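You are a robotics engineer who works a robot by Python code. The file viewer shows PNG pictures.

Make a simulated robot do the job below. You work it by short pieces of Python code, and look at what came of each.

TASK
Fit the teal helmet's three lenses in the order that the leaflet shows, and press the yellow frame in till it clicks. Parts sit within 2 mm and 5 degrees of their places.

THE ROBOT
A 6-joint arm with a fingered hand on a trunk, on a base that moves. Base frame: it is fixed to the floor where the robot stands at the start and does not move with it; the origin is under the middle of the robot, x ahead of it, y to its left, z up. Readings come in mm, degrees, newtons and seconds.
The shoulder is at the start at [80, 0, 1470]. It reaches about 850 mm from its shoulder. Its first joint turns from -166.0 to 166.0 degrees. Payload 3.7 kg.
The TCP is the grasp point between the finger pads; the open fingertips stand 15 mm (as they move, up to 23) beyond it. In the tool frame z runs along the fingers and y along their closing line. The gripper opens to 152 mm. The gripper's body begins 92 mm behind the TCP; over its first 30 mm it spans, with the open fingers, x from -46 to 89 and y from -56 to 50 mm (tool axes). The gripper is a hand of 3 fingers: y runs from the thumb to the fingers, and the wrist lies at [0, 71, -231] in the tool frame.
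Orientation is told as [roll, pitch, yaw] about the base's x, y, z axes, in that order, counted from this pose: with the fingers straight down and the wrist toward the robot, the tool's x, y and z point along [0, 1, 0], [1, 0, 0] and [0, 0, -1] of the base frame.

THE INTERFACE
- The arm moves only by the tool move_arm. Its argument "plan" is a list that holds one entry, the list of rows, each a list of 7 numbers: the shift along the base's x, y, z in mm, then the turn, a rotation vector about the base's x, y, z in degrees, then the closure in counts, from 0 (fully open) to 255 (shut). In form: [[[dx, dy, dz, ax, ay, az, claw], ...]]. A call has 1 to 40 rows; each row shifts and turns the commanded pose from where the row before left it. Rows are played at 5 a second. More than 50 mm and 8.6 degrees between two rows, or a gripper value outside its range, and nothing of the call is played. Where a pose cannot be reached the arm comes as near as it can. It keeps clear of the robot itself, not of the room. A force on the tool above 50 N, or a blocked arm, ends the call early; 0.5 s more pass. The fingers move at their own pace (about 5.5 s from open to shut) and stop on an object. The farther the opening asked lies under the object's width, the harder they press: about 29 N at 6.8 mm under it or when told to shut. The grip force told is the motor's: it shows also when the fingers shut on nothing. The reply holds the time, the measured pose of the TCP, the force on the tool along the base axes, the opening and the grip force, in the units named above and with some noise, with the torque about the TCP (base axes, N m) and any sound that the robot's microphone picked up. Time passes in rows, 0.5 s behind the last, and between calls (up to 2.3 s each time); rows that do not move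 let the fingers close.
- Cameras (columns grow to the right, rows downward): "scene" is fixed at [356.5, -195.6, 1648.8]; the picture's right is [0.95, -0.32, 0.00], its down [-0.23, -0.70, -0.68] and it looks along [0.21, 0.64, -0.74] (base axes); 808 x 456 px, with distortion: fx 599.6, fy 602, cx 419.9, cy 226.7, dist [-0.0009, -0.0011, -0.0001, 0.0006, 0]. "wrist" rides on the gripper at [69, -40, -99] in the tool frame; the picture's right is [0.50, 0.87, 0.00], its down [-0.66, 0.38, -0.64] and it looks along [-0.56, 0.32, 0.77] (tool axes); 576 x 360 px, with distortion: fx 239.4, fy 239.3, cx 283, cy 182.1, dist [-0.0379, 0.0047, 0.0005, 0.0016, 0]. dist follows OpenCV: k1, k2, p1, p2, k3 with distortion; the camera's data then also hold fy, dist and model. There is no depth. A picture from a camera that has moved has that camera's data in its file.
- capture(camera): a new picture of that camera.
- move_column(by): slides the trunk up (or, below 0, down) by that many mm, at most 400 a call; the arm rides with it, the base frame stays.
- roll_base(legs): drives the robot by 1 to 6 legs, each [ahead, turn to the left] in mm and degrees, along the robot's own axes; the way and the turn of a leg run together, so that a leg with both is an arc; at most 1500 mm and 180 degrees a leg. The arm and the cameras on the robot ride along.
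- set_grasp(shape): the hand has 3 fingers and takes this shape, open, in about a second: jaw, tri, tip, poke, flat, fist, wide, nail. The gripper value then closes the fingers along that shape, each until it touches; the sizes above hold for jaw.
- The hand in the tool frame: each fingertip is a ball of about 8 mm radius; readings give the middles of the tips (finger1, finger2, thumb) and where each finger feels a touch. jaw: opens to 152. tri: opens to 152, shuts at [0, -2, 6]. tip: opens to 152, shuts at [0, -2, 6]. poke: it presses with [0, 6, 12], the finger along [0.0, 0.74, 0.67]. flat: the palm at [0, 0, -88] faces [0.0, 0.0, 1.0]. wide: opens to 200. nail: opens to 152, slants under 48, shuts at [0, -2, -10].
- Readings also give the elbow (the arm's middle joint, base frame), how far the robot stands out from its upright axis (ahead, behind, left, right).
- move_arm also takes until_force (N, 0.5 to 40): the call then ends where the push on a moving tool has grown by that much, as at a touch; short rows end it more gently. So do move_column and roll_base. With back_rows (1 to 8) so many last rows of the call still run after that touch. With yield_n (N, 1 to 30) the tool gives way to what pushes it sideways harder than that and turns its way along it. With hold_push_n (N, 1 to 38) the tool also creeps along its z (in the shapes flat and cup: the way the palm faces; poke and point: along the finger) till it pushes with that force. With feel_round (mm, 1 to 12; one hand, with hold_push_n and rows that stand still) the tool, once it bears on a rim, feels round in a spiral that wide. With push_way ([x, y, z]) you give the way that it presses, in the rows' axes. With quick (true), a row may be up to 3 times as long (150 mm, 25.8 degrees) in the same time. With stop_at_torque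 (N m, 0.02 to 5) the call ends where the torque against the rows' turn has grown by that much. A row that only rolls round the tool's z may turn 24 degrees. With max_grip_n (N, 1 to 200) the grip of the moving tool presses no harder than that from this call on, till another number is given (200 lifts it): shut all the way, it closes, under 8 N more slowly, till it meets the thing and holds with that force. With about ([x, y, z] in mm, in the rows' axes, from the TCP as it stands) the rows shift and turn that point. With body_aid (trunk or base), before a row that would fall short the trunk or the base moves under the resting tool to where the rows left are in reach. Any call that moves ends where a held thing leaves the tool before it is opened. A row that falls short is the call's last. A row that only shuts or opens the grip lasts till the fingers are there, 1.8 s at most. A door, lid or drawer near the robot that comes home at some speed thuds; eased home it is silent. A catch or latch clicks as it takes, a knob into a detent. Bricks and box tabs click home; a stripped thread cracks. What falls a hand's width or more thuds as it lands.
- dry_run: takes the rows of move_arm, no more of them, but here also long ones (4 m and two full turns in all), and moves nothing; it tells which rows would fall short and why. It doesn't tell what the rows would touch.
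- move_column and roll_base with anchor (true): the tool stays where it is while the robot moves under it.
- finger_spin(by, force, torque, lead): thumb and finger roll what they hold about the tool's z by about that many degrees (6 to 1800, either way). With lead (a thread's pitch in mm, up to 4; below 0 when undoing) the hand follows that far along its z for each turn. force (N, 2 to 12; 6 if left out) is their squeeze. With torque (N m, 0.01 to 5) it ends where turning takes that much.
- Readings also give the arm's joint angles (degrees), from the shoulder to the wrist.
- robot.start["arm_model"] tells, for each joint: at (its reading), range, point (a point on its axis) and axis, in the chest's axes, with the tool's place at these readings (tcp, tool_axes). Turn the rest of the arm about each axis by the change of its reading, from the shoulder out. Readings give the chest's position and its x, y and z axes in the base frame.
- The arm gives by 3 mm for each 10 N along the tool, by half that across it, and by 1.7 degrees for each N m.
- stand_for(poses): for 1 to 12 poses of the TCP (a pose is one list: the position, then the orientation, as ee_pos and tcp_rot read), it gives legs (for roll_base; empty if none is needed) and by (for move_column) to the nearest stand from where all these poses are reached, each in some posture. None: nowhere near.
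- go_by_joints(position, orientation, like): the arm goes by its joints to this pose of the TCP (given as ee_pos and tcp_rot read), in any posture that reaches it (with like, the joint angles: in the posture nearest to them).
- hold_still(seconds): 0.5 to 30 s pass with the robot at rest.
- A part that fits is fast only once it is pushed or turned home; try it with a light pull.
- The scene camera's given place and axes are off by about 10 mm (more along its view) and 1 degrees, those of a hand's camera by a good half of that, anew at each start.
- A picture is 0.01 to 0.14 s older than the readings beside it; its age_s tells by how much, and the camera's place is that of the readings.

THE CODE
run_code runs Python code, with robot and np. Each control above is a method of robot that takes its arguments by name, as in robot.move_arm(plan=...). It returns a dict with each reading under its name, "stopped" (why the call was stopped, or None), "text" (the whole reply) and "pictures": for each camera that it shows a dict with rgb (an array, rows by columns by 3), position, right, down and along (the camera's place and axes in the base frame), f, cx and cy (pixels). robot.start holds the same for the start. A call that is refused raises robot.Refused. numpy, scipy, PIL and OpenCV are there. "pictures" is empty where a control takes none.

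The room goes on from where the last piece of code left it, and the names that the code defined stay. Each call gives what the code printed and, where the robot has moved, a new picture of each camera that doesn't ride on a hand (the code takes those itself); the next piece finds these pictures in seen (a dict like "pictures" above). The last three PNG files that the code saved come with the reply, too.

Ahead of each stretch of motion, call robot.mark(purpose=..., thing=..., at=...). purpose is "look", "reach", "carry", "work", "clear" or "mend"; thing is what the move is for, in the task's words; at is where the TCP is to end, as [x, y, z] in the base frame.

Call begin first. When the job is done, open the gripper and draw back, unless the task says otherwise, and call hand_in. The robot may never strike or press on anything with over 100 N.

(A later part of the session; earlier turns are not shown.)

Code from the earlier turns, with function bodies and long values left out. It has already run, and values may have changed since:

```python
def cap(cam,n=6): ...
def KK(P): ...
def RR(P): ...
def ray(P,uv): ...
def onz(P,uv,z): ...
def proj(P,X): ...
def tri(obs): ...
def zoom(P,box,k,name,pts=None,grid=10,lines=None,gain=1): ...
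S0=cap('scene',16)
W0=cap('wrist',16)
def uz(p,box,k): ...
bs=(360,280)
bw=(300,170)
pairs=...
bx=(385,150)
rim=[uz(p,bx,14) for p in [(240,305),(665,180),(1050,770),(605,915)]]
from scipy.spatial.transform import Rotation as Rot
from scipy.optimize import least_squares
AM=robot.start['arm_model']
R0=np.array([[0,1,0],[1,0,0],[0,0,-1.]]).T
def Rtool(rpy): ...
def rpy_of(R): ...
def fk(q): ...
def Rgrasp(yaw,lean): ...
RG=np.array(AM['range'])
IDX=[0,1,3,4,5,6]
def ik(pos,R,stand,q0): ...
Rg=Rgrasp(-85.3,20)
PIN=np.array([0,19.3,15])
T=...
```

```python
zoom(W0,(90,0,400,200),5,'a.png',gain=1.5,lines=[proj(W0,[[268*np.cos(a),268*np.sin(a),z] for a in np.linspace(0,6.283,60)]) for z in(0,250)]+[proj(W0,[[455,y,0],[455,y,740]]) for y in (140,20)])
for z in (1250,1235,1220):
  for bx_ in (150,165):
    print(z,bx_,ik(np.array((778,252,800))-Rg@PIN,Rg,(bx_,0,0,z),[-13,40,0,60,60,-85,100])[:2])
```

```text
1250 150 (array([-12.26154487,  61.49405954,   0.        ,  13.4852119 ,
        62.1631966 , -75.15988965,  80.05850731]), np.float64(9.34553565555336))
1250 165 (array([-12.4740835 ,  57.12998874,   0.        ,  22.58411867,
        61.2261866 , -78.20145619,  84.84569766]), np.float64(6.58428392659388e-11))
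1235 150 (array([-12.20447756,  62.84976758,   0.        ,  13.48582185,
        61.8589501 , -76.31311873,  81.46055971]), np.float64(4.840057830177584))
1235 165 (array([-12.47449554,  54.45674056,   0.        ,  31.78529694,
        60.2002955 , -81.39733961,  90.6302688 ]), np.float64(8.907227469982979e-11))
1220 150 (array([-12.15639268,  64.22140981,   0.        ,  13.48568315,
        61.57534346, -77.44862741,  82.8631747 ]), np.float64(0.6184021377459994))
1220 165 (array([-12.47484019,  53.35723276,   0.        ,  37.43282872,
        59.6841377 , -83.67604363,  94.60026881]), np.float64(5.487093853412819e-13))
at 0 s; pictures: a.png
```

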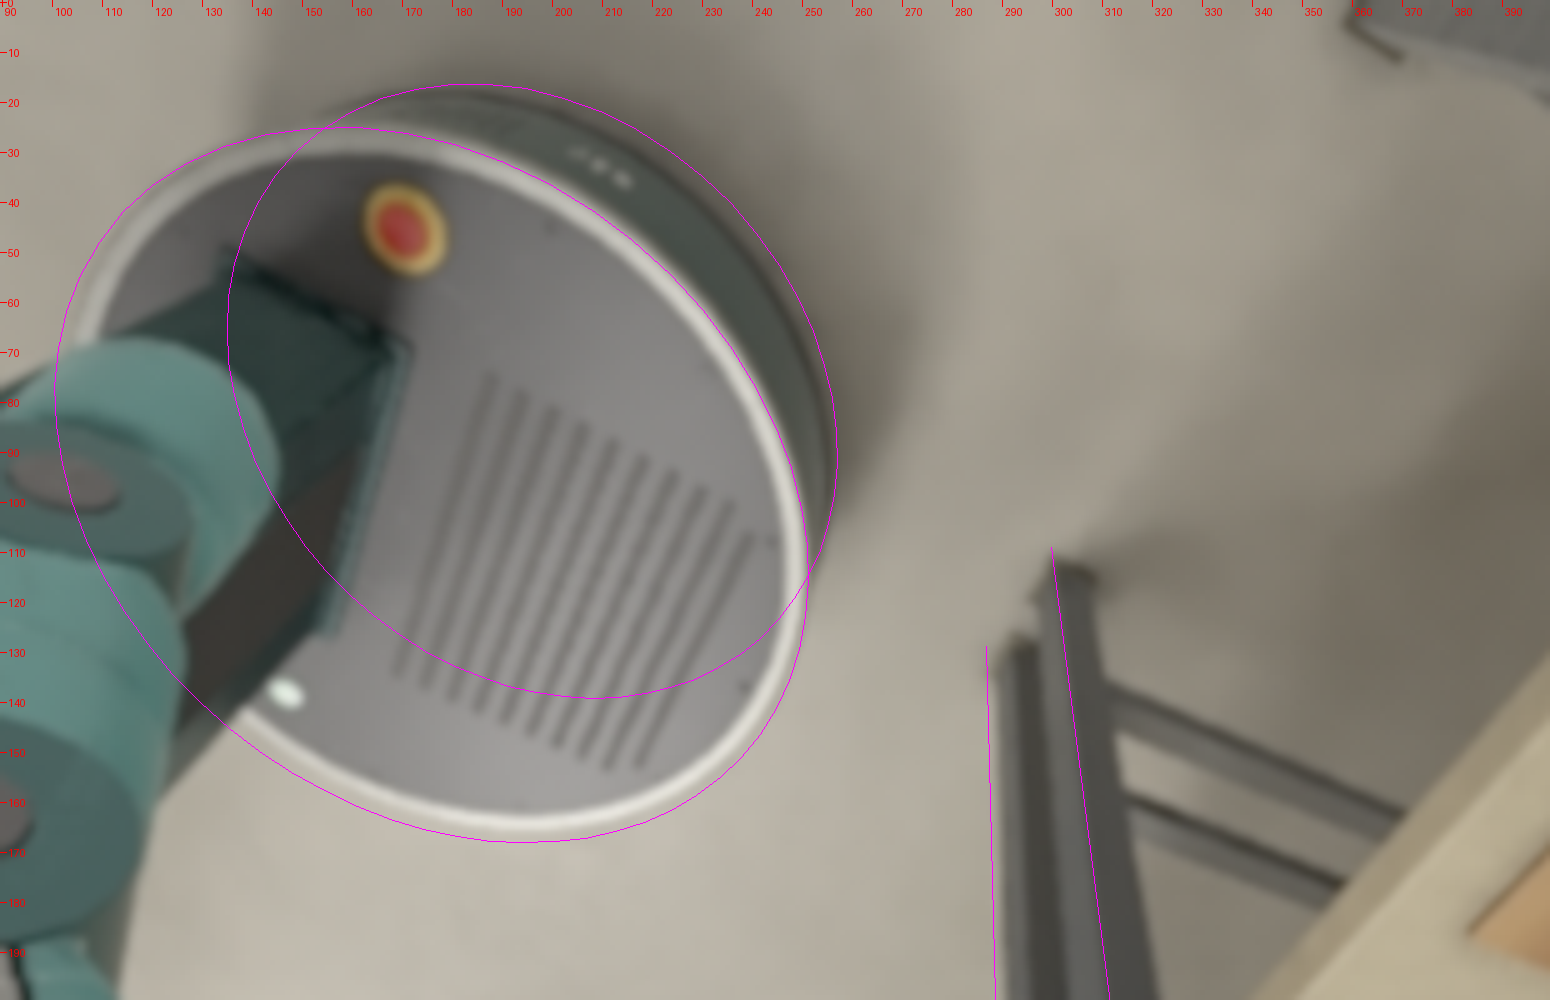

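```python
LOG=[]
def show(r,full=False):
    LOG.append(r); global last; last=r
    if full: print(r['text']); return
    skip=('elbow','trunk travel','stands out','chest axes','robot x')
    print('\n'.join(l for l in r['text'].split('\n') if not l.startswith(skip)))
robot.mark(purpose='reach',thing='white-rimmed lens',at=[676,257,826])
r=robot.roll_base(legs=[[165,0]]); show(r,True)
W1=cap('wrist',12); S1=cap('scene',12)
zoom(W1,(0,0,576,360),2,'a.png',grid=50)
```

```text
clock: 1.6
ee_pos: [354.8, 434.6, 987.1]
tcp_rot: [0.0, -0.2, 0.2]
force: [-0.1, 0.0, 0.1]
torque: [0.03, -0.02, 0.01]
width: 151.9
finger_force: 0.1
shape: jaw
fingertips: [[73.3, 41.1, 5.9], [-73.0, 42.7, 6.7], [0.2, -83.9, 5.5]]
joint angles: [-66.7, 31.4, 0.0, 70.8, 40.4, -114.2, 79.9]
elbow: [324.5, 191.5, 1198.8]
trunk travel left (down, up): [-831.0, 9.0]
robot x, y, heading: [165.4, 0.1, 0.1]
stands out: [318.0, 268.0, 528.0, 304.0]
chest position: [159.1, 1.3, 1470.6]
chest axes: [[1.0, 0.0041, 0.0031], [-0.0041, 1.0, -0.0001], [-0.0031, 0.0001, 1.0]]
at 2 s; pictures: scene, a.png
```

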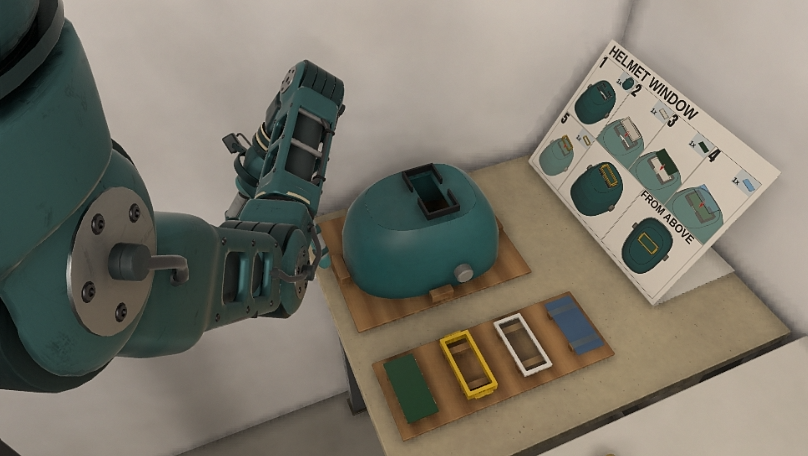

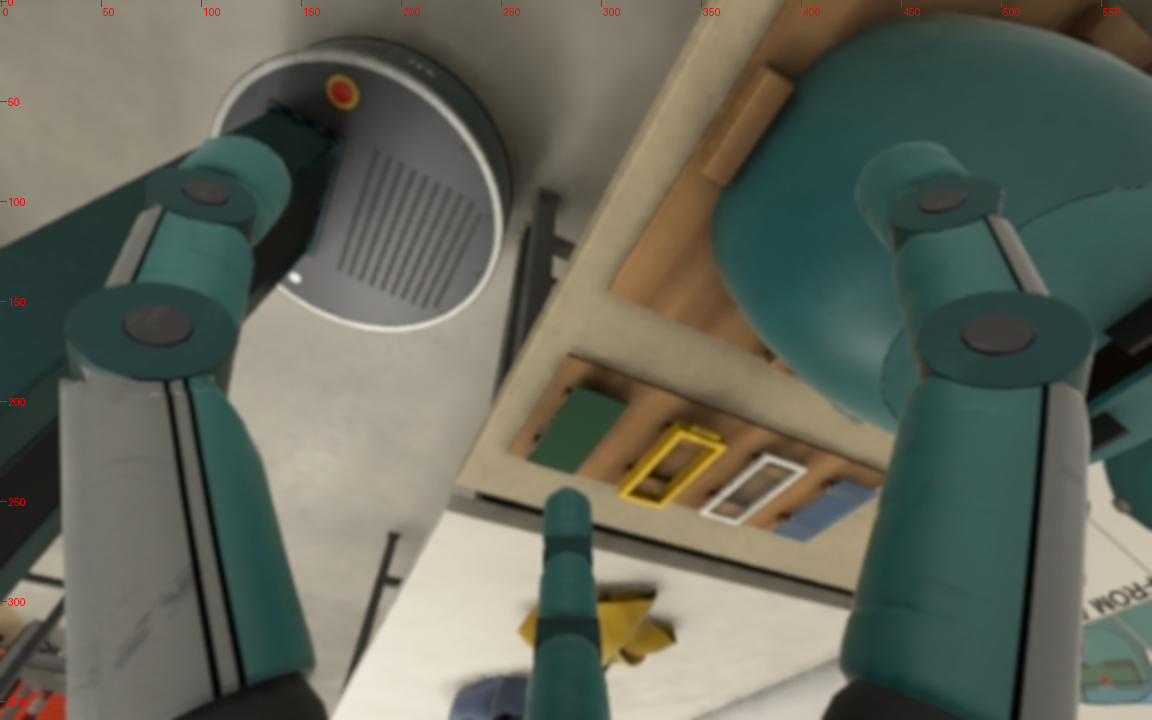

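```python
def claw(w): return float(np.clip(255*(1-w/152),0,255))
def cur(): return np.array(last['ee_pos'],float),Rtool(last['tcp_rot'])
def rows_through(poses,c,start=None):
    p,R=start or cur(); out=[]
    for i,(pp,Rr) in enumerate(poses):
        rv=np.degrees(Rot.from_matrix(Rr@R.T).as_rotvec())
        out.append([float(x) for x in np.r_[np.array(pp)-p,rv,c[i] if hasattr(c,'__len__') else c]]); p,R=np.array(pp),Rr
    return out
def line(p0,Ra,p1,Rb,n,ease=True):
    rv=Rot.from_matrix(Rb@Ra.T).as_rotvec(); t=np.arange(1,n+1)/n
    if ease: t=0.5*t+0.5*(1-np.cos(np.pi*t))/2
    return [(p0+(np.array(p1)-p0)*s,Rot.from_rotvec(rv*s).as_matrix()@Ra) for s in t]
p0,Ra=cur()
p1=np.array((677,244,805))-Rg@PIN+[0,0,70+245]
path=line(p0,Ra,p1,Rg,16)
rows=rows_through(path,claw(82))
print(np.round(rows,1))
print(robot.dry_run(plan=[rows])['text'])
q=np.array(last['joint angles'])
for pp,Rr in path:
    q,e,pts=ik(pp,Rr,(160,1,0,1470),q); print(pp.round(),q.round(),round(e,1),pts[3].round())
```

```text
[[ 11.6  -6.4   5.5   0.5   0.6  -3.  117.4]
 [ 14.6  -8.1   7.    0.7   0.7  -3.8 117.4]
 [ 17.5  -9.7   8.3   0.8   0.9  -4.6 117.4]
 [ 20.  -11.1   9.6   0.9   1.   -5.3 117.4]
 [ 22.2 -12.3  10.6   1.    1.1  -5.8 117.4]
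 [ 23.9 -13.2  11.4   1.1   1.2  -6.3 117.4]
 [ 25.1 -13.9  12.    1.2   1.3  -6.6 117.4]
 [ 25.7 -14.2  12.3   1.2   1.3  -6.8 117.4]
 [ 25.7 -14.2  12.3   1.2   1.3  -6.8 117.4]
 [ 25.1 -13.9  12.    1.2   1.3  -6.6 117.4]
 [ 23.9 -13.2  11.4   1.1   1.2  -6.3 117.4]
 [ 22.2 -12.3  10.6   1.    1.1  -5.8 117.4]
 [ 20.  -11.1   9.6   0.9   1.   -5.3 117.4]
 [ 17.5  -9.7   8.3   0.8   0.9  -4.6 117.4]
 [ 14.6  -8.1   7.    0.7   0.7  -3.8 117.4]
 [ 11.6  -6.4   5.5   0.5   0.6  -3.  117.4]]
every row is in reach
fingertips at the last pose, as now bent (base frame): [[755.0, 225.0, 1121.0], [609.0, 213.0, 1121.0], [672.0, 337.0, 1164.0]]
[366. 428. 993.] [ -65.   31.    0.   73.   41. -115.   82.] 0.0 [ 327.  185. 1194.]
[ 381.  420. 1000.] [ -62.   29.    0.   77.   43. -115.   84.] 0.0 [ 333.  176. 1190.]
[ 398.  410. 1008.] [ -59.   28.    0.   80.   45. -115.   87.] 0.0 [ 340.  166. 1187.]
[ 418.  399. 1018.] [ -55.   28.    0.   83.   47. -116.   90.] 0.0 [ 349.  155. 1184.]
[ 441.  387. 1028.] [ -51.   27.    0.   86.   49. -115.   93.] 0.0 [ 358.  145. 1182.]
[ 465.  374. 1040.] [ -46.   27.    0.   89.   52. -115.   97.] 0.0 [ 368.  134. 1181.]
[ 490.  360. 1052.] [ -42.   27.    0.   90.   54. -114.  100.] 0.0 [ 378.  123. 1181.]
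[ 515.  346. 1064.] [ -37.   27.    0.   92.   56. -113.  104.] 0.0 [ 389.  113. 1182.]
[ 541.  332. 1076.] [ -33.   28.    0.   93.   57. -112.  107.] 0.0 [ 401.  103. 1185.]
[ 566.  318. 1088.] [ -29.   29.    0.   93.   59. -110.  111.] 0.0 [ 412.   94. 1188.]
[ 590.  304. 1100.] [ -25.   30.    0.   93.   60. -108.  114.] 0.0 [ 422.   85. 1192.]
[ 612.  292. 1110.] [ -22.   31.    0.   92.   60. -106.  117.] 0.0 [ 432.   77. 1196.]
[ 632.  281. 1120.] [ -19.   32.    0.   92.   60. -105.  119.] 0.0 [ 441.   70. 1201.]
[ 650.  271. 1128.] [ -17.   34.    0.   91.   60. -103.  121.] 0.0 [ 449.   64. 1205.]
[ 664.  263. 1135.] [ -15.   35.    0.   90.   60. -101.  123.] 0.0 [ 455.   59. 1209.]
[ 676.  257. 1141.] [ -14.   35.    0.   89.   60. -100.  125.] 0.0 [ 460.   56. 1212.]
at 2 s; pictures: scene
```

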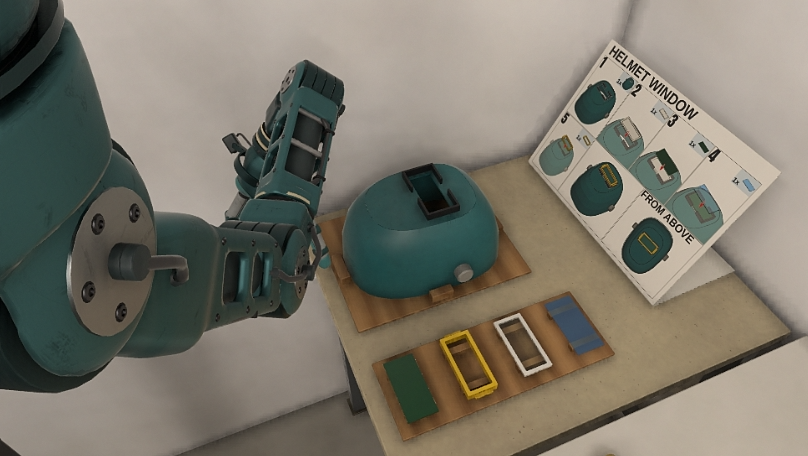

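```python
r=robot.move_arm(plan=[rows]); show(r,True)
W2=cap('wrist',12); S2=cap('scene',12); W2['r']=r
zoom(W2,(0,0,576,360),3,'a.png',grid=50)
```

```text
clock: 5.3
ee_pos: [678.6, 254.2, 1141.2]
tcp_rot: [0.0, 20.1, -85.4]
force: [-0.3, 0.1, -0.6]
torque: [0.01, 0.0, 0.0]
width: 81.8
finger_force: 0.2
shape: jaw
fingertips: [[41.7, 23.5, 6.0], [-41.9, 23.7, 5.8], [0.3, -50.8, 6.1]]
joint angles: [-13.5, 35.2, 0.0, 89.9, 60.4, -100.1, 124.9]
elbow: [462.5, 51.6, 1209.0]
joints allow a turn about the tool's z of: [50.0, -30.0]
trunk travel left (down, up): [-831.0, 9.0]
robot x, y, heading: [165.5, 0.1, 0.1]
stands out: [612.0, 268.0, 314.0, 304.0]
chest position: [164.2, -0.3, 1469.5]
chest axes: [[1.0, 0.0038, -0.0002], [-0.0038, 1.0, 0.0002], [0.0002, -0.0002, 1.0]]
at 5 s; pictures: scene, a.png
```

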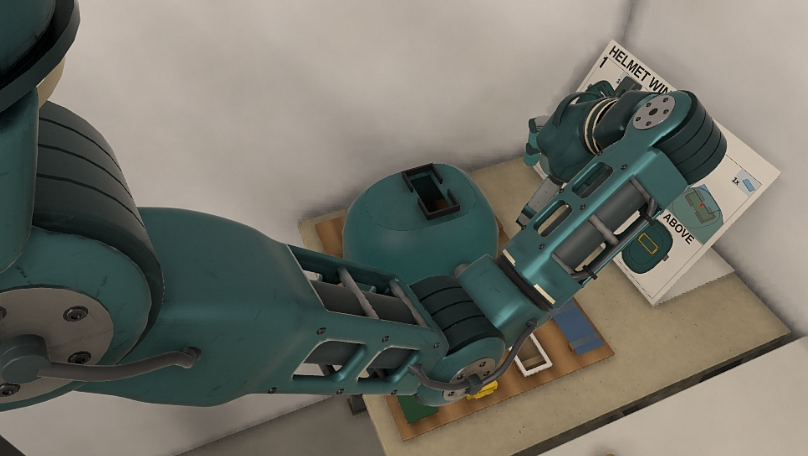

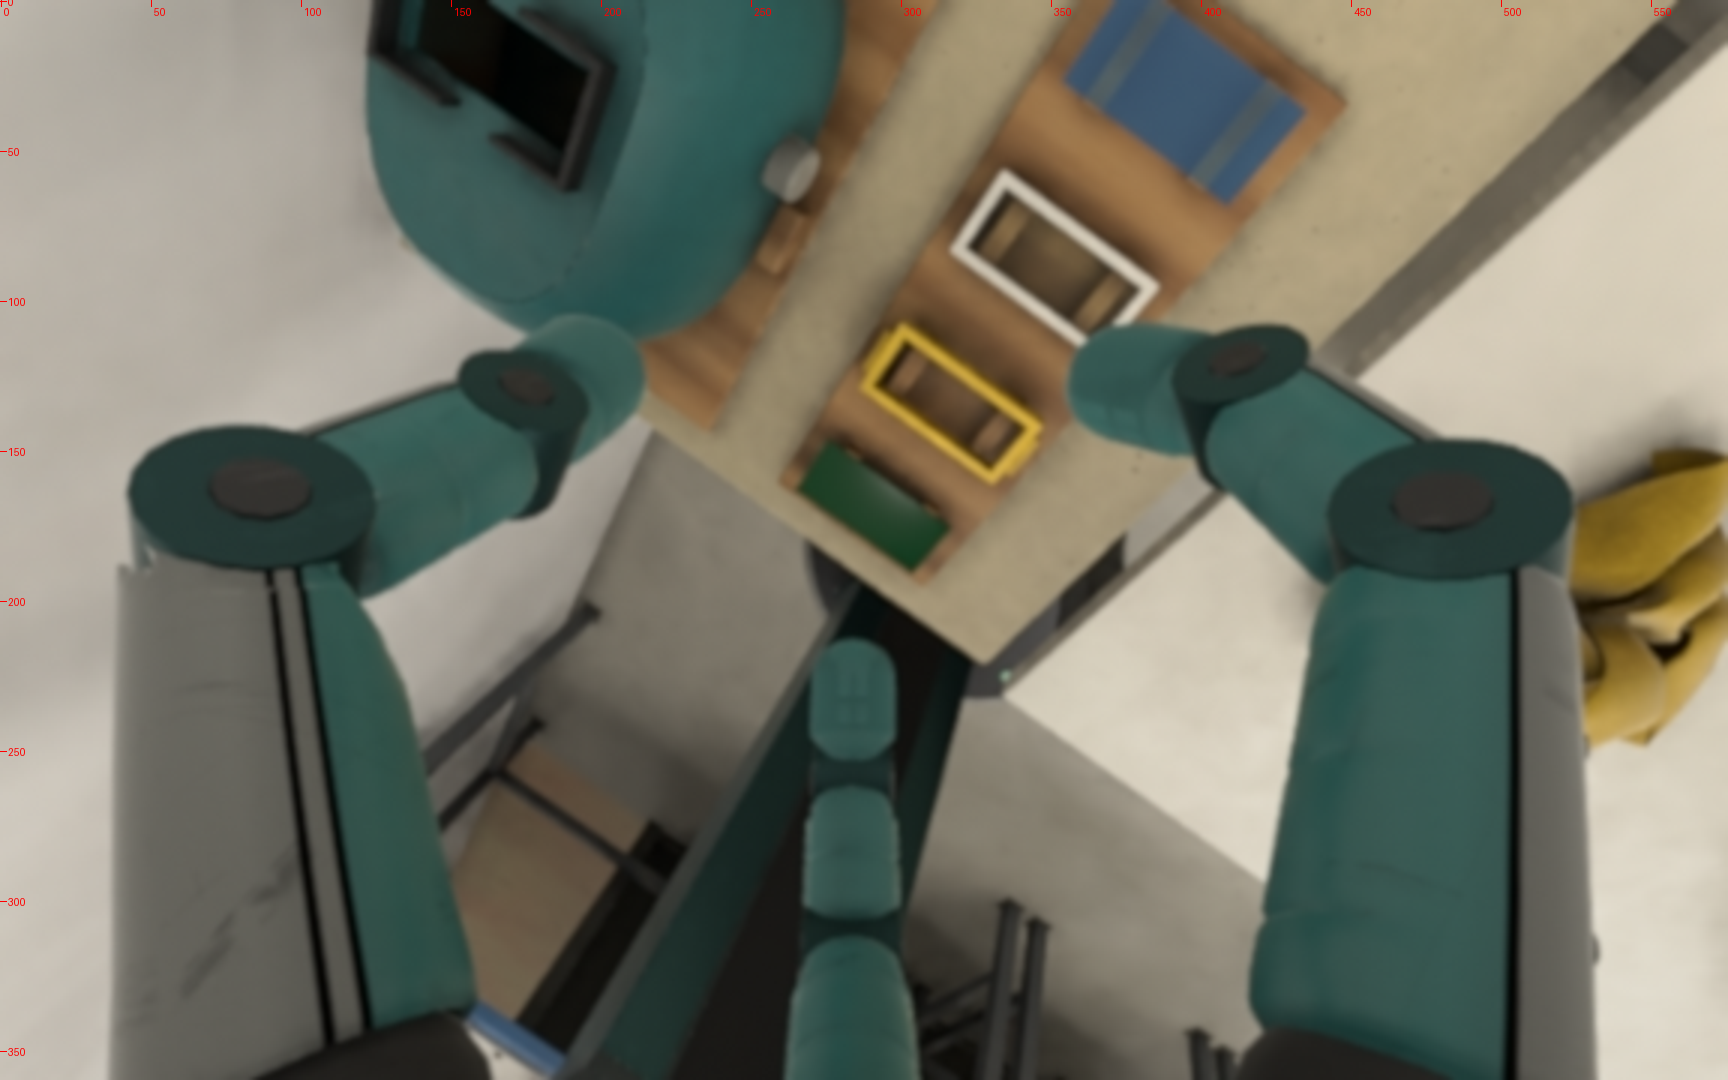

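```python
r=robot.move_column(by=-245); show(r,True)
W3=cap('wrist',12); S3=cap('scene',12); W3['r']=r
zoom(W3,(0,0,576,360),3,'a.png',grid=50)
```

```text
clock: 8.8
ee_pos: [680.0, 255.8, 897.4]
tcp_rot: [0.1, 20.1, -85.4]
force: [0.1, 0.5, -0.8]
torque: [0.02, 0.01, -0.02]
width: 81.8
finger_force: 0.1
shape: jaw
fingertips: [[41.7, 23.5, 6.0], [-41.9, 23.7, 5.8], [0.3, -50.8, 6.1]]
joint angles: [-13.5, 35.2, 0.0, 89.9, 60.3, -100.0, 124.9]
elbow: [463.3, 52.7, 965.6]
trunk travel left (down, up): [-586.0, 254.0]
robot x, y, heading: [165.5, 0.1, 0.1]
stands out: [612.0, 268.0, 315.0, 304.0]
chest position: [164.5, 0.4, 1225.1]
chest axes: [[1.0, 0.0038, 0.0001], [-0.0038, 1.0, 0.0], [-0.0001, 0.0, 1.0]]
at 9 s; pictures: scene, a.png
```

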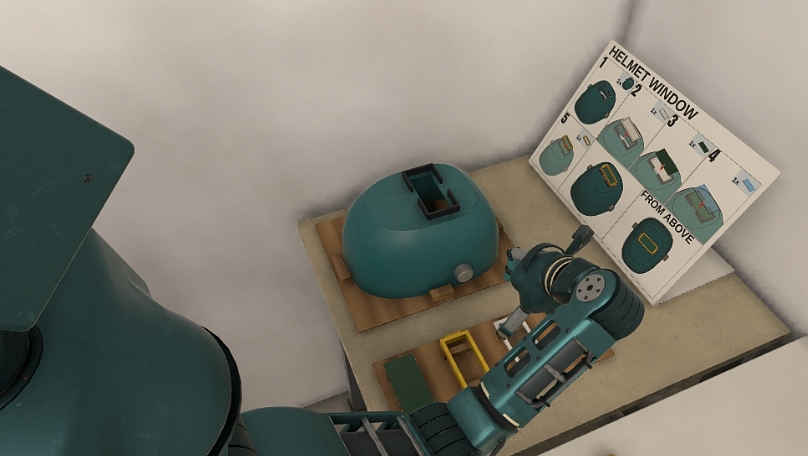

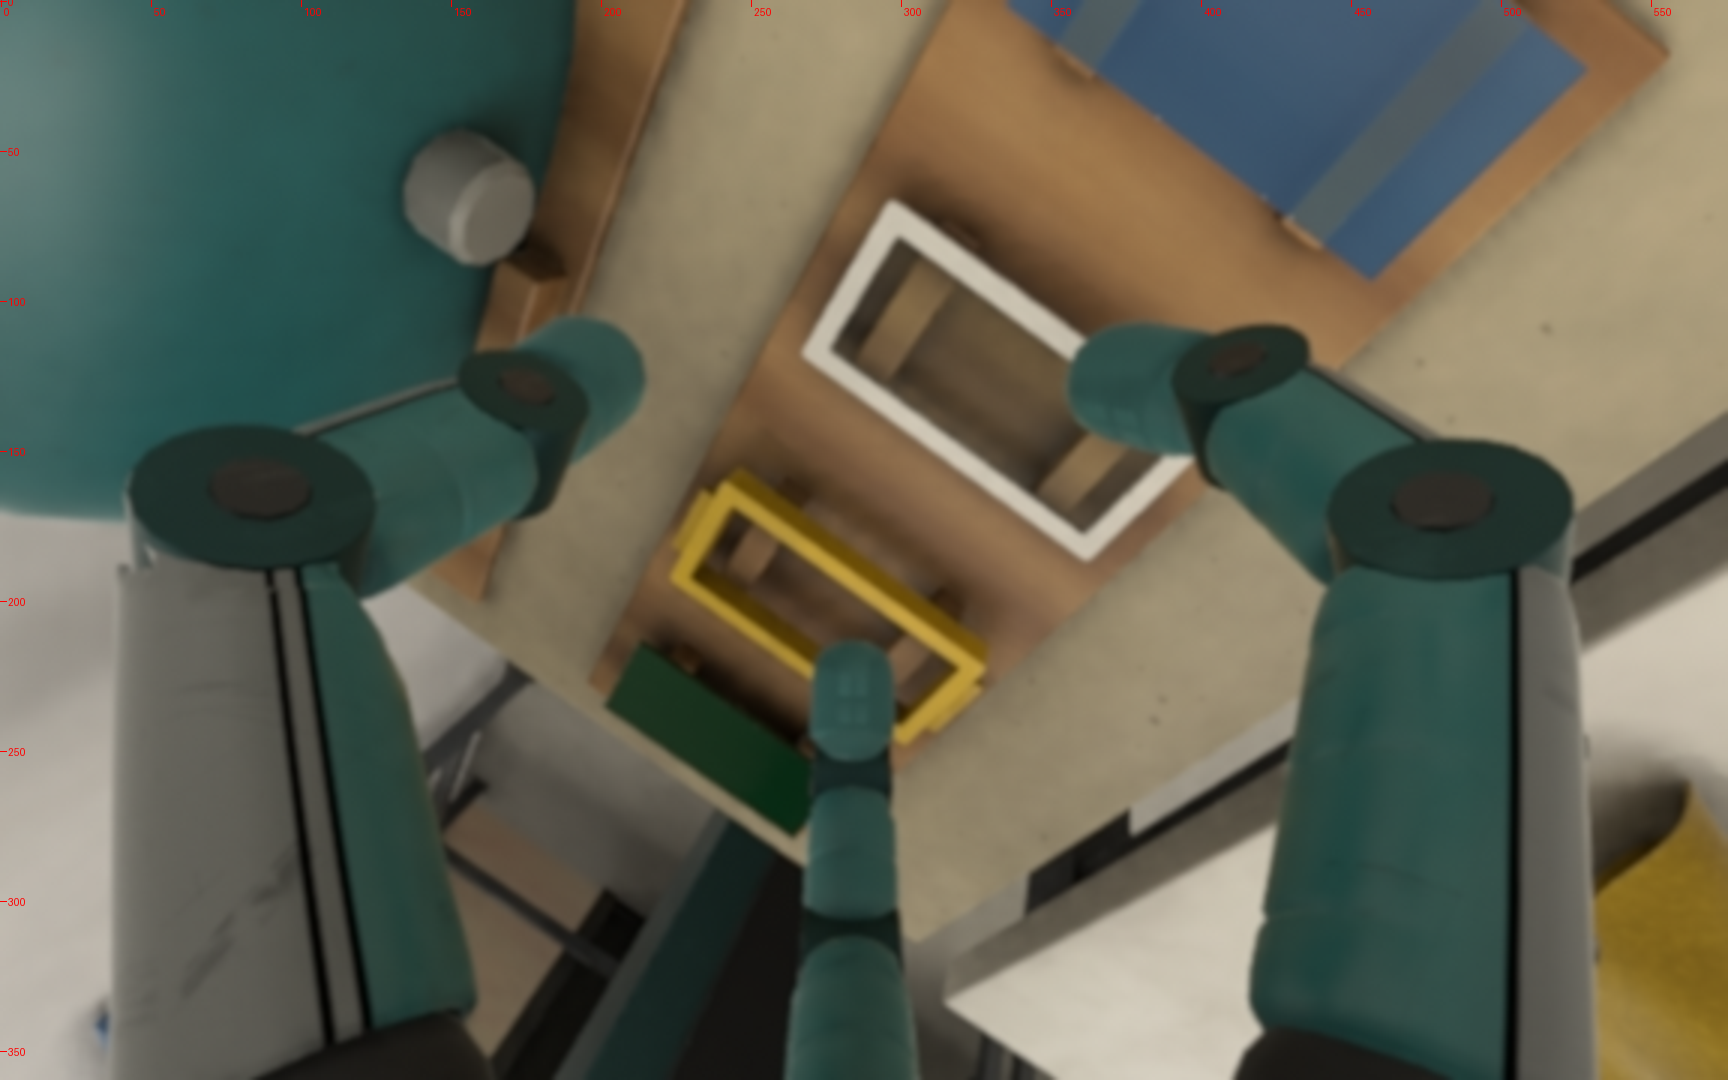

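```python
zoom(W1,(245,130,450,285),8,'a.png',gain=1.2)
zoom(W2,(230,0,460,205),7,'b.png',gain=1.2)
zoom(W3,(185,50,415,290),6,'c.png',gain=1.2)
```

```text
at 9 s; pictures: a.png, b.png, c.png
```

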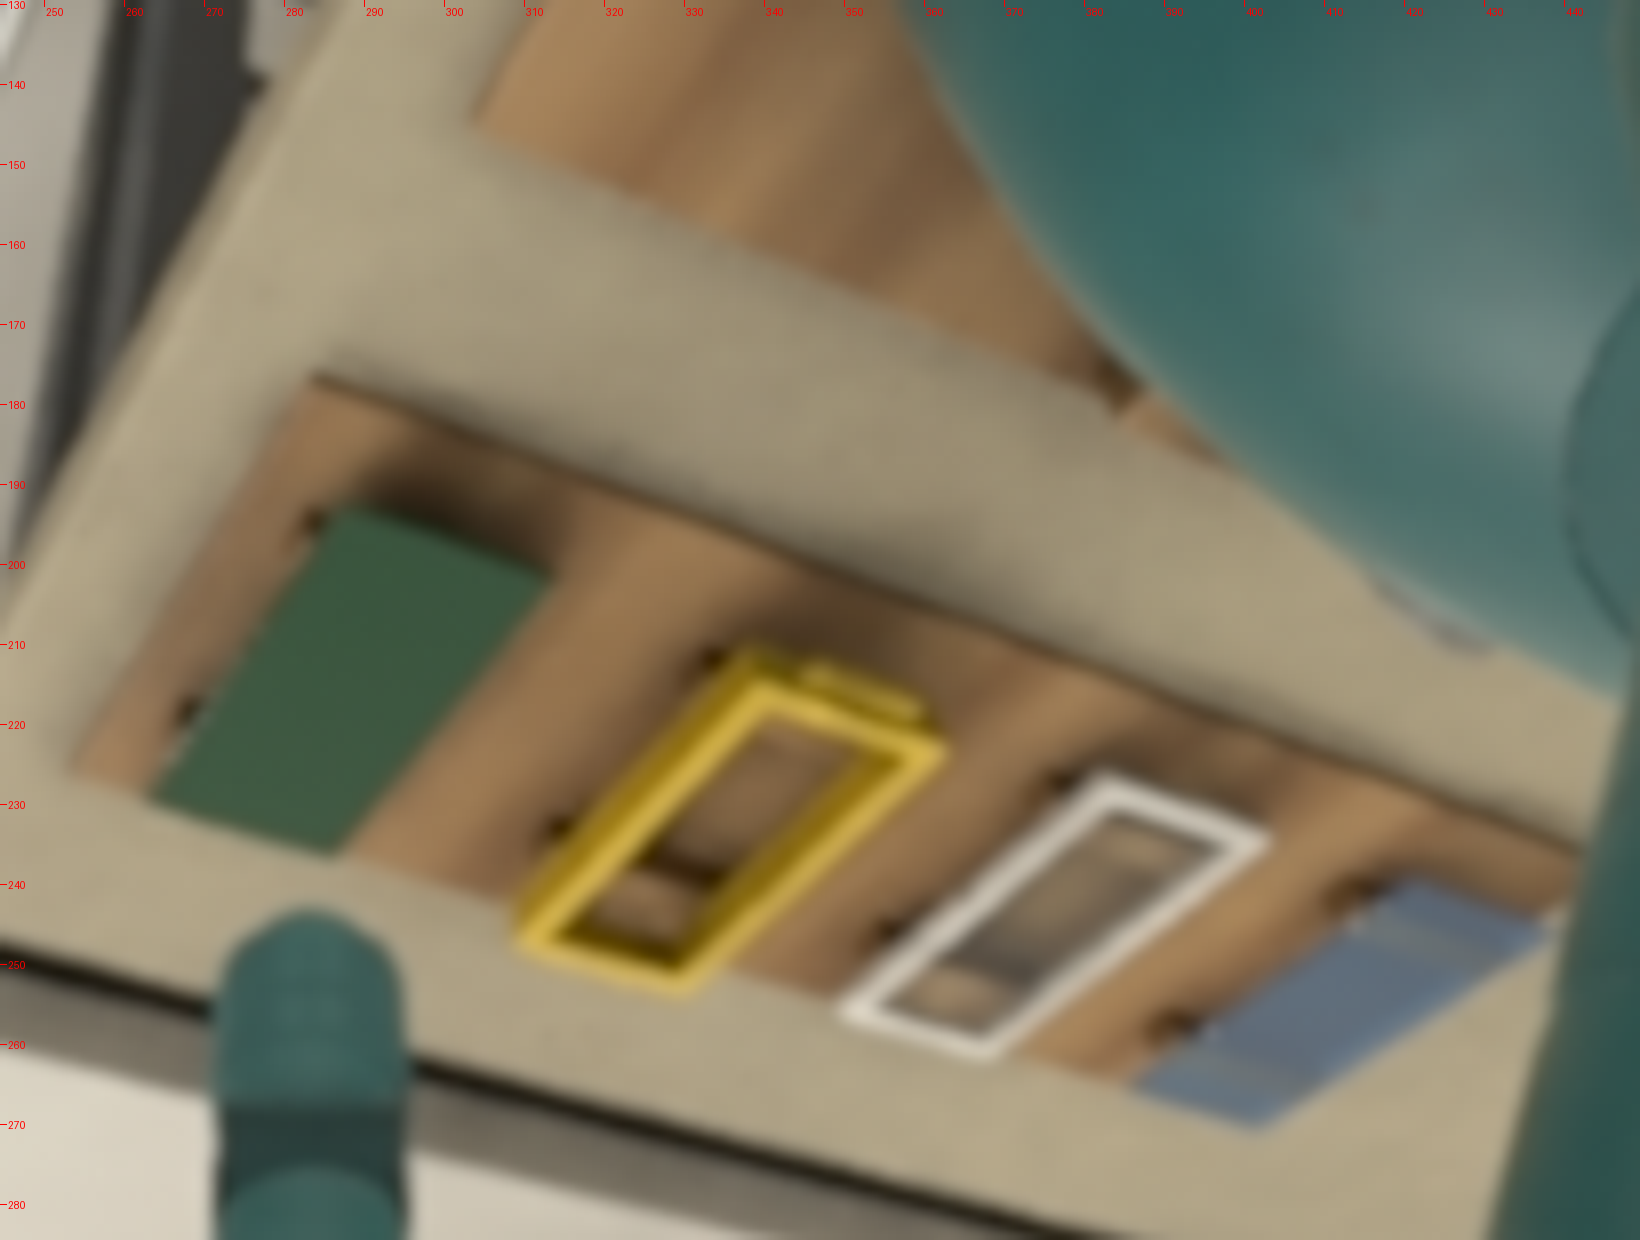

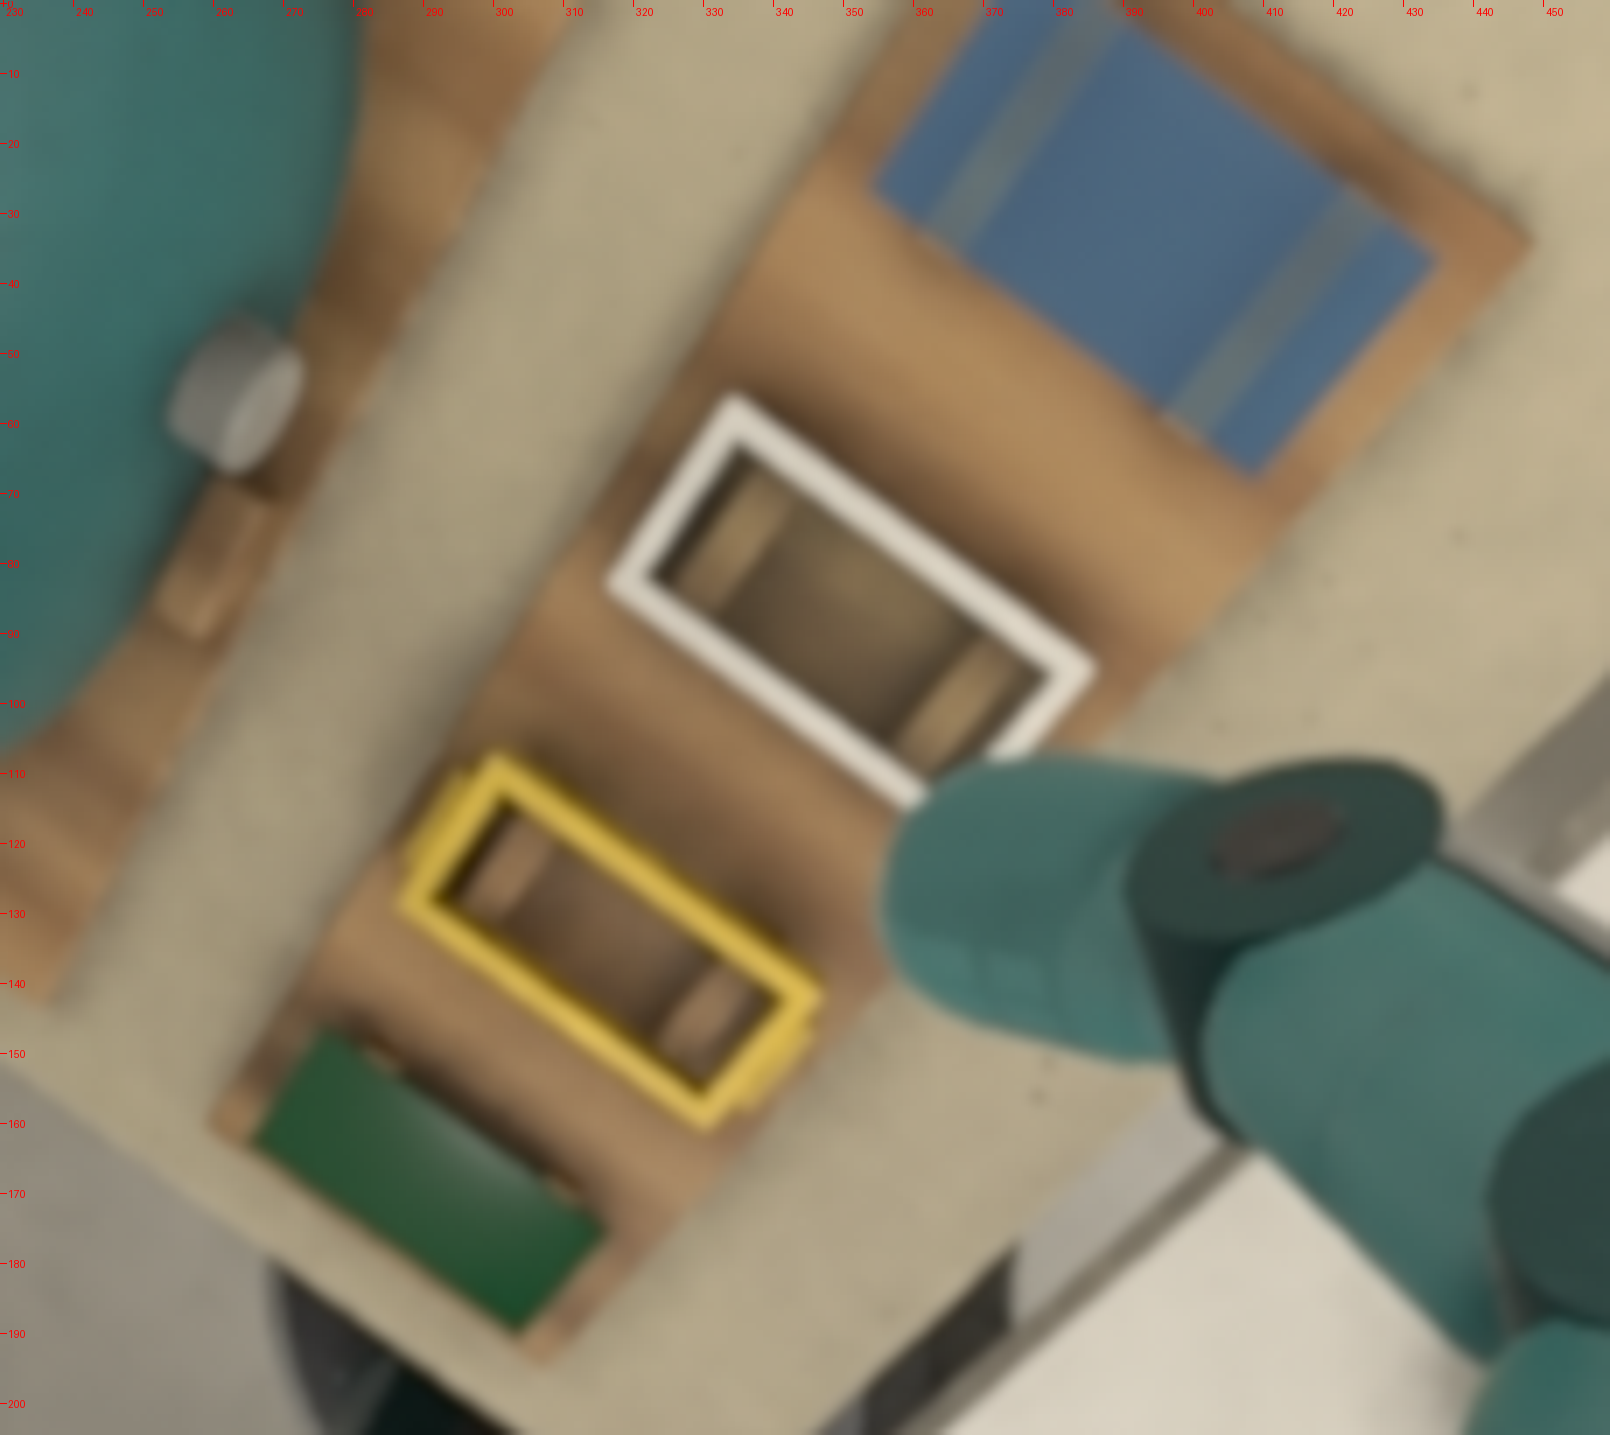

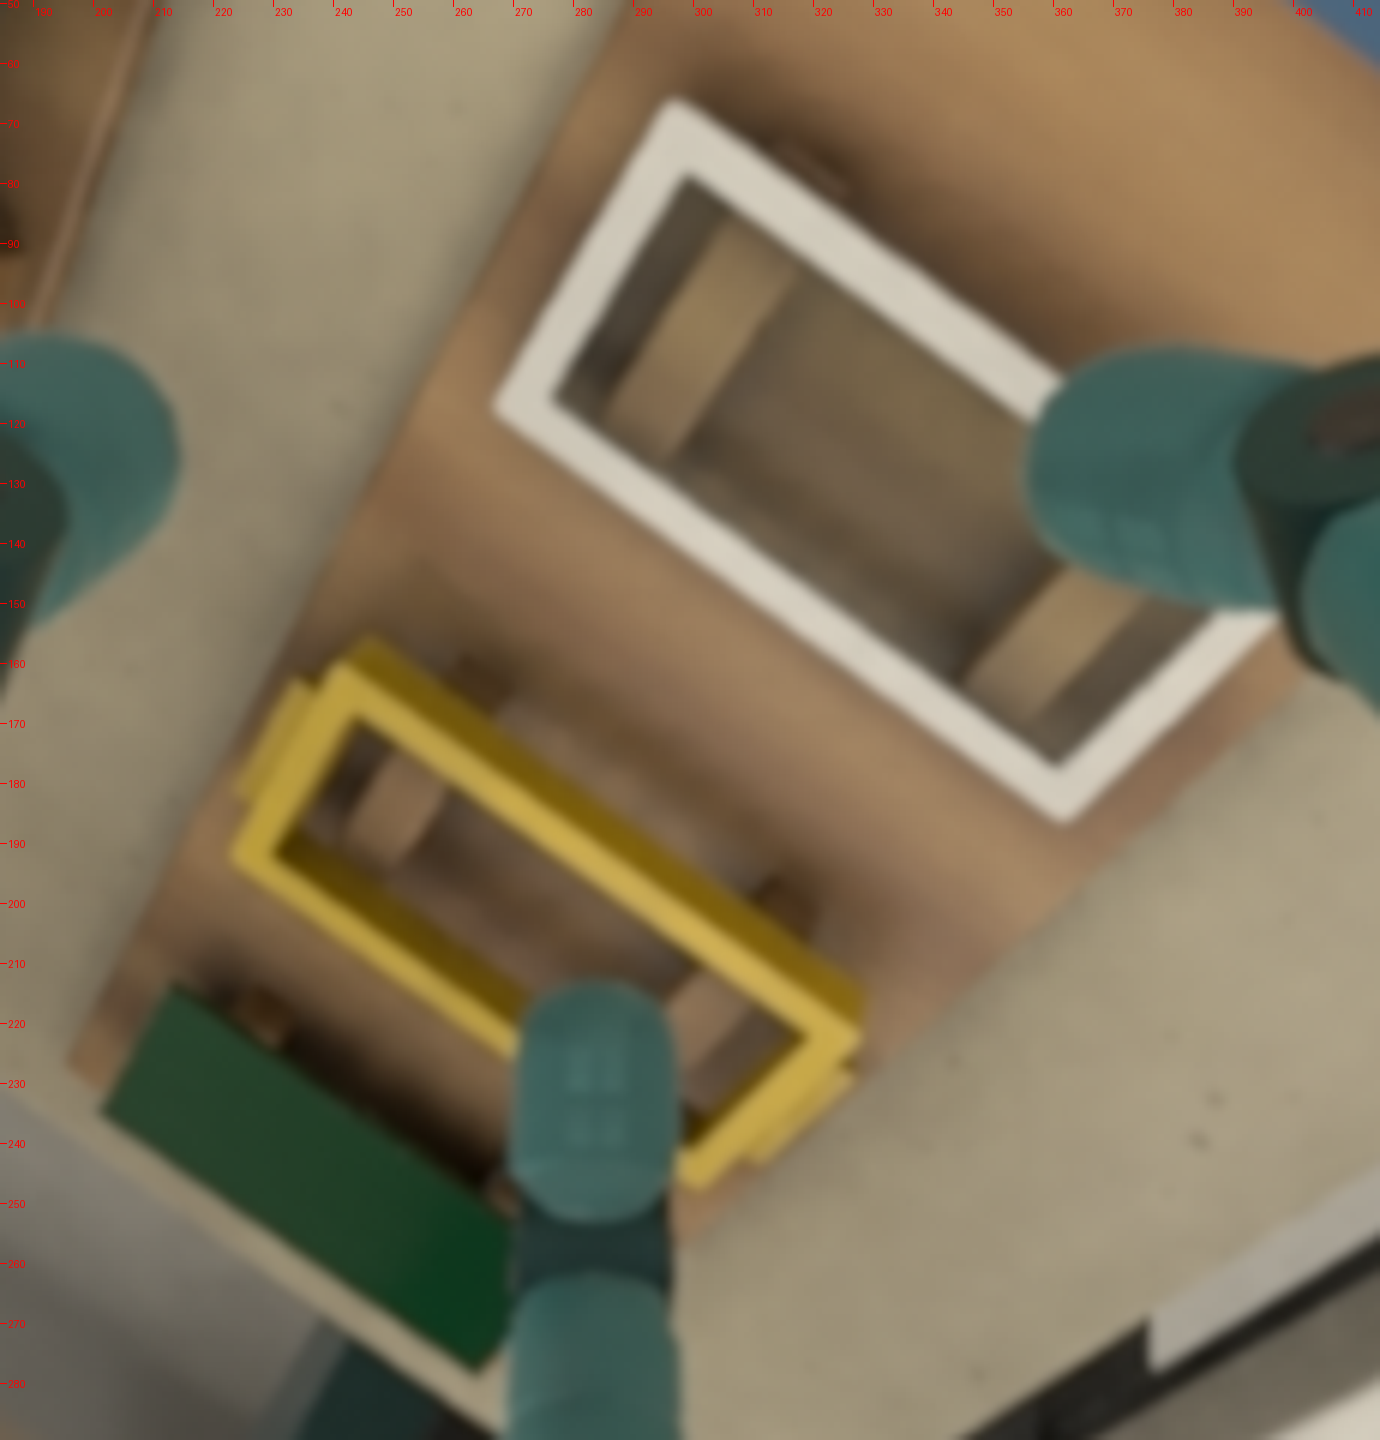

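```python
from scipy.ndimage import map_coordinates, gaussian_filter1d
def corr(P,c):
    Q=dict(P); R=RR(P); Q['position']=P['position']+R.T@c[:3]
    R2=Rot.from_rotvec(np.radians(c[3:6])).as_matrix()@R
    Q['right'],Q['down'],Q['along']=R2; return Q
def fproj(P,X):
    R=np.array([P['right'],P['down'],P['along']]); Y=(np.asarray(X,float).reshape(-1,3)-P['position'])@R.T
    x=Y[:,0]/Y[:,2];y=Y[:,1]/Y[:,2];r2=x*x+y*y;k1,k2,p1,p2,_=P['dist'];g=1+k1*r2+k2*r2*r2
    return np.c_[P['f']*(x*g+2*p1*x*y+p2*(r2+2*x*x))+P['cx'],P['fy']*(y*g+p1*(r2+2*y*y)+2*p2*x*y)+P['cy']]
def loc(cx,cy,yaw,L):
    L=np.asarray(L,float).reshape(-1,3);c,s_=np.cos(np.radians(yaw)),np.sin(np.radians(yaw))
    return np.c_[cx+c*L[:,0]-s_*L[:,1],cy+s_*L[:,0]+c*L[:,1],L[:,2]]
V={'S':S0,'W0':W0,'W1':W1,'W2':W2,'W3':W3}
SG={'FL':(-1,1),'FR':(1,1),'NR':(1,-1),'NL':(-1,-1)}
OB=[]
def add(v,box,k,d):
    for n,p in d.items(): OB.append((v,n[0],n[1:],uz(p,box,k)))
add('S',bs,6,dict(gFL=(138,506),gFR=(312,440),gNR=(474,787),gNL=(293,862),yFL=(479,358),yFR=(645,298),yNR=(826,622),yNL=(652,697),wFL=(800,257),wFR=(957,197),wNR=(1155,505),wNL=(991,575),bFL=(1106,149),bFR=(1251,92),bNR=(1466,385),bNL=(1313,451)))
add('W0',bw,9,{k:v[1] for k,v in pairs.items() if k[0]!='b'})
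add('W1',(245,130),8,dict(gFL=(345,507),gFR=(555,577),gNR=(333,857),gNL=(143,802),yFL=(755,680),yFR=(950,745),yNR=(688,997),yNL=(513,945),wFL=(1097,775),wFR=(1273,838),wNR=(992,1060),wNL=(833,1014),bFL=(1415,876),bNR=(1260,1133),bNL=(1122,1090)))
add('W2',(230,0),7,dict(gFL=(250,1142),gFR=(330,1030),gNR=(611,1230),gNL=(517,1337),yFL=(396,907),yFR=(493,752),yNR=(822,995),yNL=(706,1134),wFL=(603,586),wFR=(730,394),wNR=(1100,668),bFL=(870,187),bNR=(1443,260),bNL=(1255,484)))
add('W3',(185,50),6,dict(gFL=(100,1112),gFR=(172,986),gNL=(478,1375),yFL=(229,856),yFR=(337,659),yNR=(862,1038),yNL=(697,1194),wFL=(490,408),wFR=(668,104),wNL=(1062,828)))
add('W3',(0,0),3,dict(bNL=(1372,281),bNR=(1589,68)))
class PS:
    def __init__(s): s.n=[];s.v=[];s.m=[];s.sd=[];s.ix={}
    def add(s,name,val,sd=None):
        val=np.atleast_1d(np.array(val,float)); sd=np.ones(len(val))*(1e4 if sd is None else np.array(sd))
        s.ix[name]=slice(len(s.v),len(s.v)+len(val)); s.v=np.r_[s.v,val]; s.m=np.r_[s.m,val]; s.sd=np.r_[s.sd,sd]
    def get(s,x=None): 
        x=s.v if x is None else x
        return {k:x[i] for k,i in s.ix.items()}
    def solve(s,fun,**kw):
        r=least_squares(lambda x:np.r_[fun(s.get(x)),(x-s.m)/s.sd],s.v,**kw); s.v=r.x
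        s.cov=np.linalg.inv(r.jac.T@r.jac); return r
    def pr(s,keys=None):
        e=np.sqrt(np.diag(s.cov))
        for k,i in s.ix.items():
            if keys is None or k in keys: print(k,s.v[i].round(2),'+-',e[i].round(2))
np.set_printoptions(suppress=True,linewidth=170)
ps=PS(); ps.add('cw',np.zeros(6),[4,4,5,.5,.5,.5]); ps.add('S',np.zeros(6),[8,8,12,.8,.8,.8])
ps.add('W0',np.zeros(6),[2,2,2,.15,.15,.15]); ps.add('W1',np.zeros(6),[1,1,1,.1,.1,.1])
for v in('W2','W3'): ps.add(v,np.zeros(6),[.5,.5,.5,.08,.08,.08])
for n in 'wgby': ps.add(n,[T[n][0],T[n][1],4.6,T[n][2],50,107])
def cam(d,v): return corr(V[v],d['S']) if v[0]=='S' else corr(V[v],d['cw']+d[v])
def fpts(d):
    C={v:cam(d,v) for v in V}; out=[]
    for v,n,c,uv in OB:
        o=d[n]; out.append((fproj(C[v],loc(o[0],o[1],o[2],[SG[c][0]*o[4]/2,SG[c][1]*o[5]/2,o[3]]))[0]-uv)/0.5)
    return np.concatenate(out)
r_=ps.solve(fpts); ps.pr(); print(np.sqrt(np.mean(fpts(ps.get())**2))*.5)
```

```text
cw [ 1.26  2.72  4.53 -0.17  0.19  0.18] +- [2.29 3.11 3.16 0.14 0.22 0.28]
S [-0.98  2.73 -8.09  0.04 -0.25  0.3 ] +- [5.34 5.51 5.21 0.31 0.33 0.31]
W0 [ 0.96  0.17 -0.94 -0.05  0.   -0.07] +- [1.46 1.36 1.68 0.12 0.13 0.13]
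W1 [-0.3   0.83 -0.51  0.06  0.02 -0.05] +- [0.91 0.86 0.9  0.09 0.09 0.09]
W2 [ 0.1  -0.08 -0.01 -0.01 -0.03  0.02] +- [0.47 0.46 0.48 0.07 0.07 0.07]
W3 [-0.07 -0.09  0.24 -0.02  0.02  0.04] +- [0.47 0.47 0.47 0.07 0.07 0.07]
w [682.11 239.72   4.87 801.5   50.78 107.07] +- [1.74 1.78 0.38 4.17 0.44 0.61]
g [484.83 223.39   4.59 798.98  49.46 106.13] +- [1.29 1.26 0.39 4.18 0.51 0.64]
b [781.47 247.75   4.76 798.49  50.51 107.35] +- [2.02 2.2  0.4  4.23 0.42 0.72]
y [583.46 231.79   4.75 809.39  50.63 106.68] +- [1.48 1.43 0.38 4.14 0.45 0.58]
0.3200071072886694
at 9 s; pictures: none, as the robot has not moved
```

```python
Rt=Rtool(W3['r']['tcp_rot']); pt=np.array(W3['r']['ee_pos'])
print(Rt.T@(W3['position']-pt), RR(W3)@Rt)
Rt0=Rtool([0,0,0]); print(Rt0.T@(W0['position']-robot.start['ee_pos']), RR(W0)@Rt0)
CT=dict(W0); CT['position']=Rt0.T@(W0['position']-robot.start['ee_pos']); CT['right'],CT['down'],CT['along']=RR(W0)@Rt0
def ballsil(C,c,rad=8):
    d=np.array(c)-C['position']; d/=np.linalg.norm(d); a=np.cross(d,[0,0,1.]);a/=np.linalg.norm(a);b=np.cross(d,a)
    return fproj(C,[np.array(c)+rad*(a*np.cos(t)+b*np.sin(t)) for t in np.linspace(0,6.283,40)])
d=ps.get()
zoom(W3,(140,90,450,270),5,'a.png',gain=1.3,lines=[ballsil(CT,c) for c in W3['r']['fingertips']])
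zoom(W3,(140,90,450,270),5,'b.png',gain=1.3,lines=[ballsil(corr(CT,d['cw']),c) for c in W3['r']['fingertips']])
zoom(W0,(60,50,520,300),3,'c.png',gain=1.3,grid=50,lines=[ballsil(corr(CT,d['cw']),c) for c in robot.start['fingertips']])
```

```text
[  68.23555342  -38.82489661 -100.89056771] [[ 0.50034991  0.86582264 -0.00106494]
 [-0.66199152  0.38176469 -0.64499841]
 [-0.55804766  0.32342987  0.76418317]]
[ 68.5 -39.5 -99.1] [[ 0.50004573  0.86599898  0.00017176]
 [-0.66242577  0.38262608 -0.64404144]
 [-0.55780496  0.3219364   0.76499058]]
at 9 s; pictures: a.png, b.png, c.png
```

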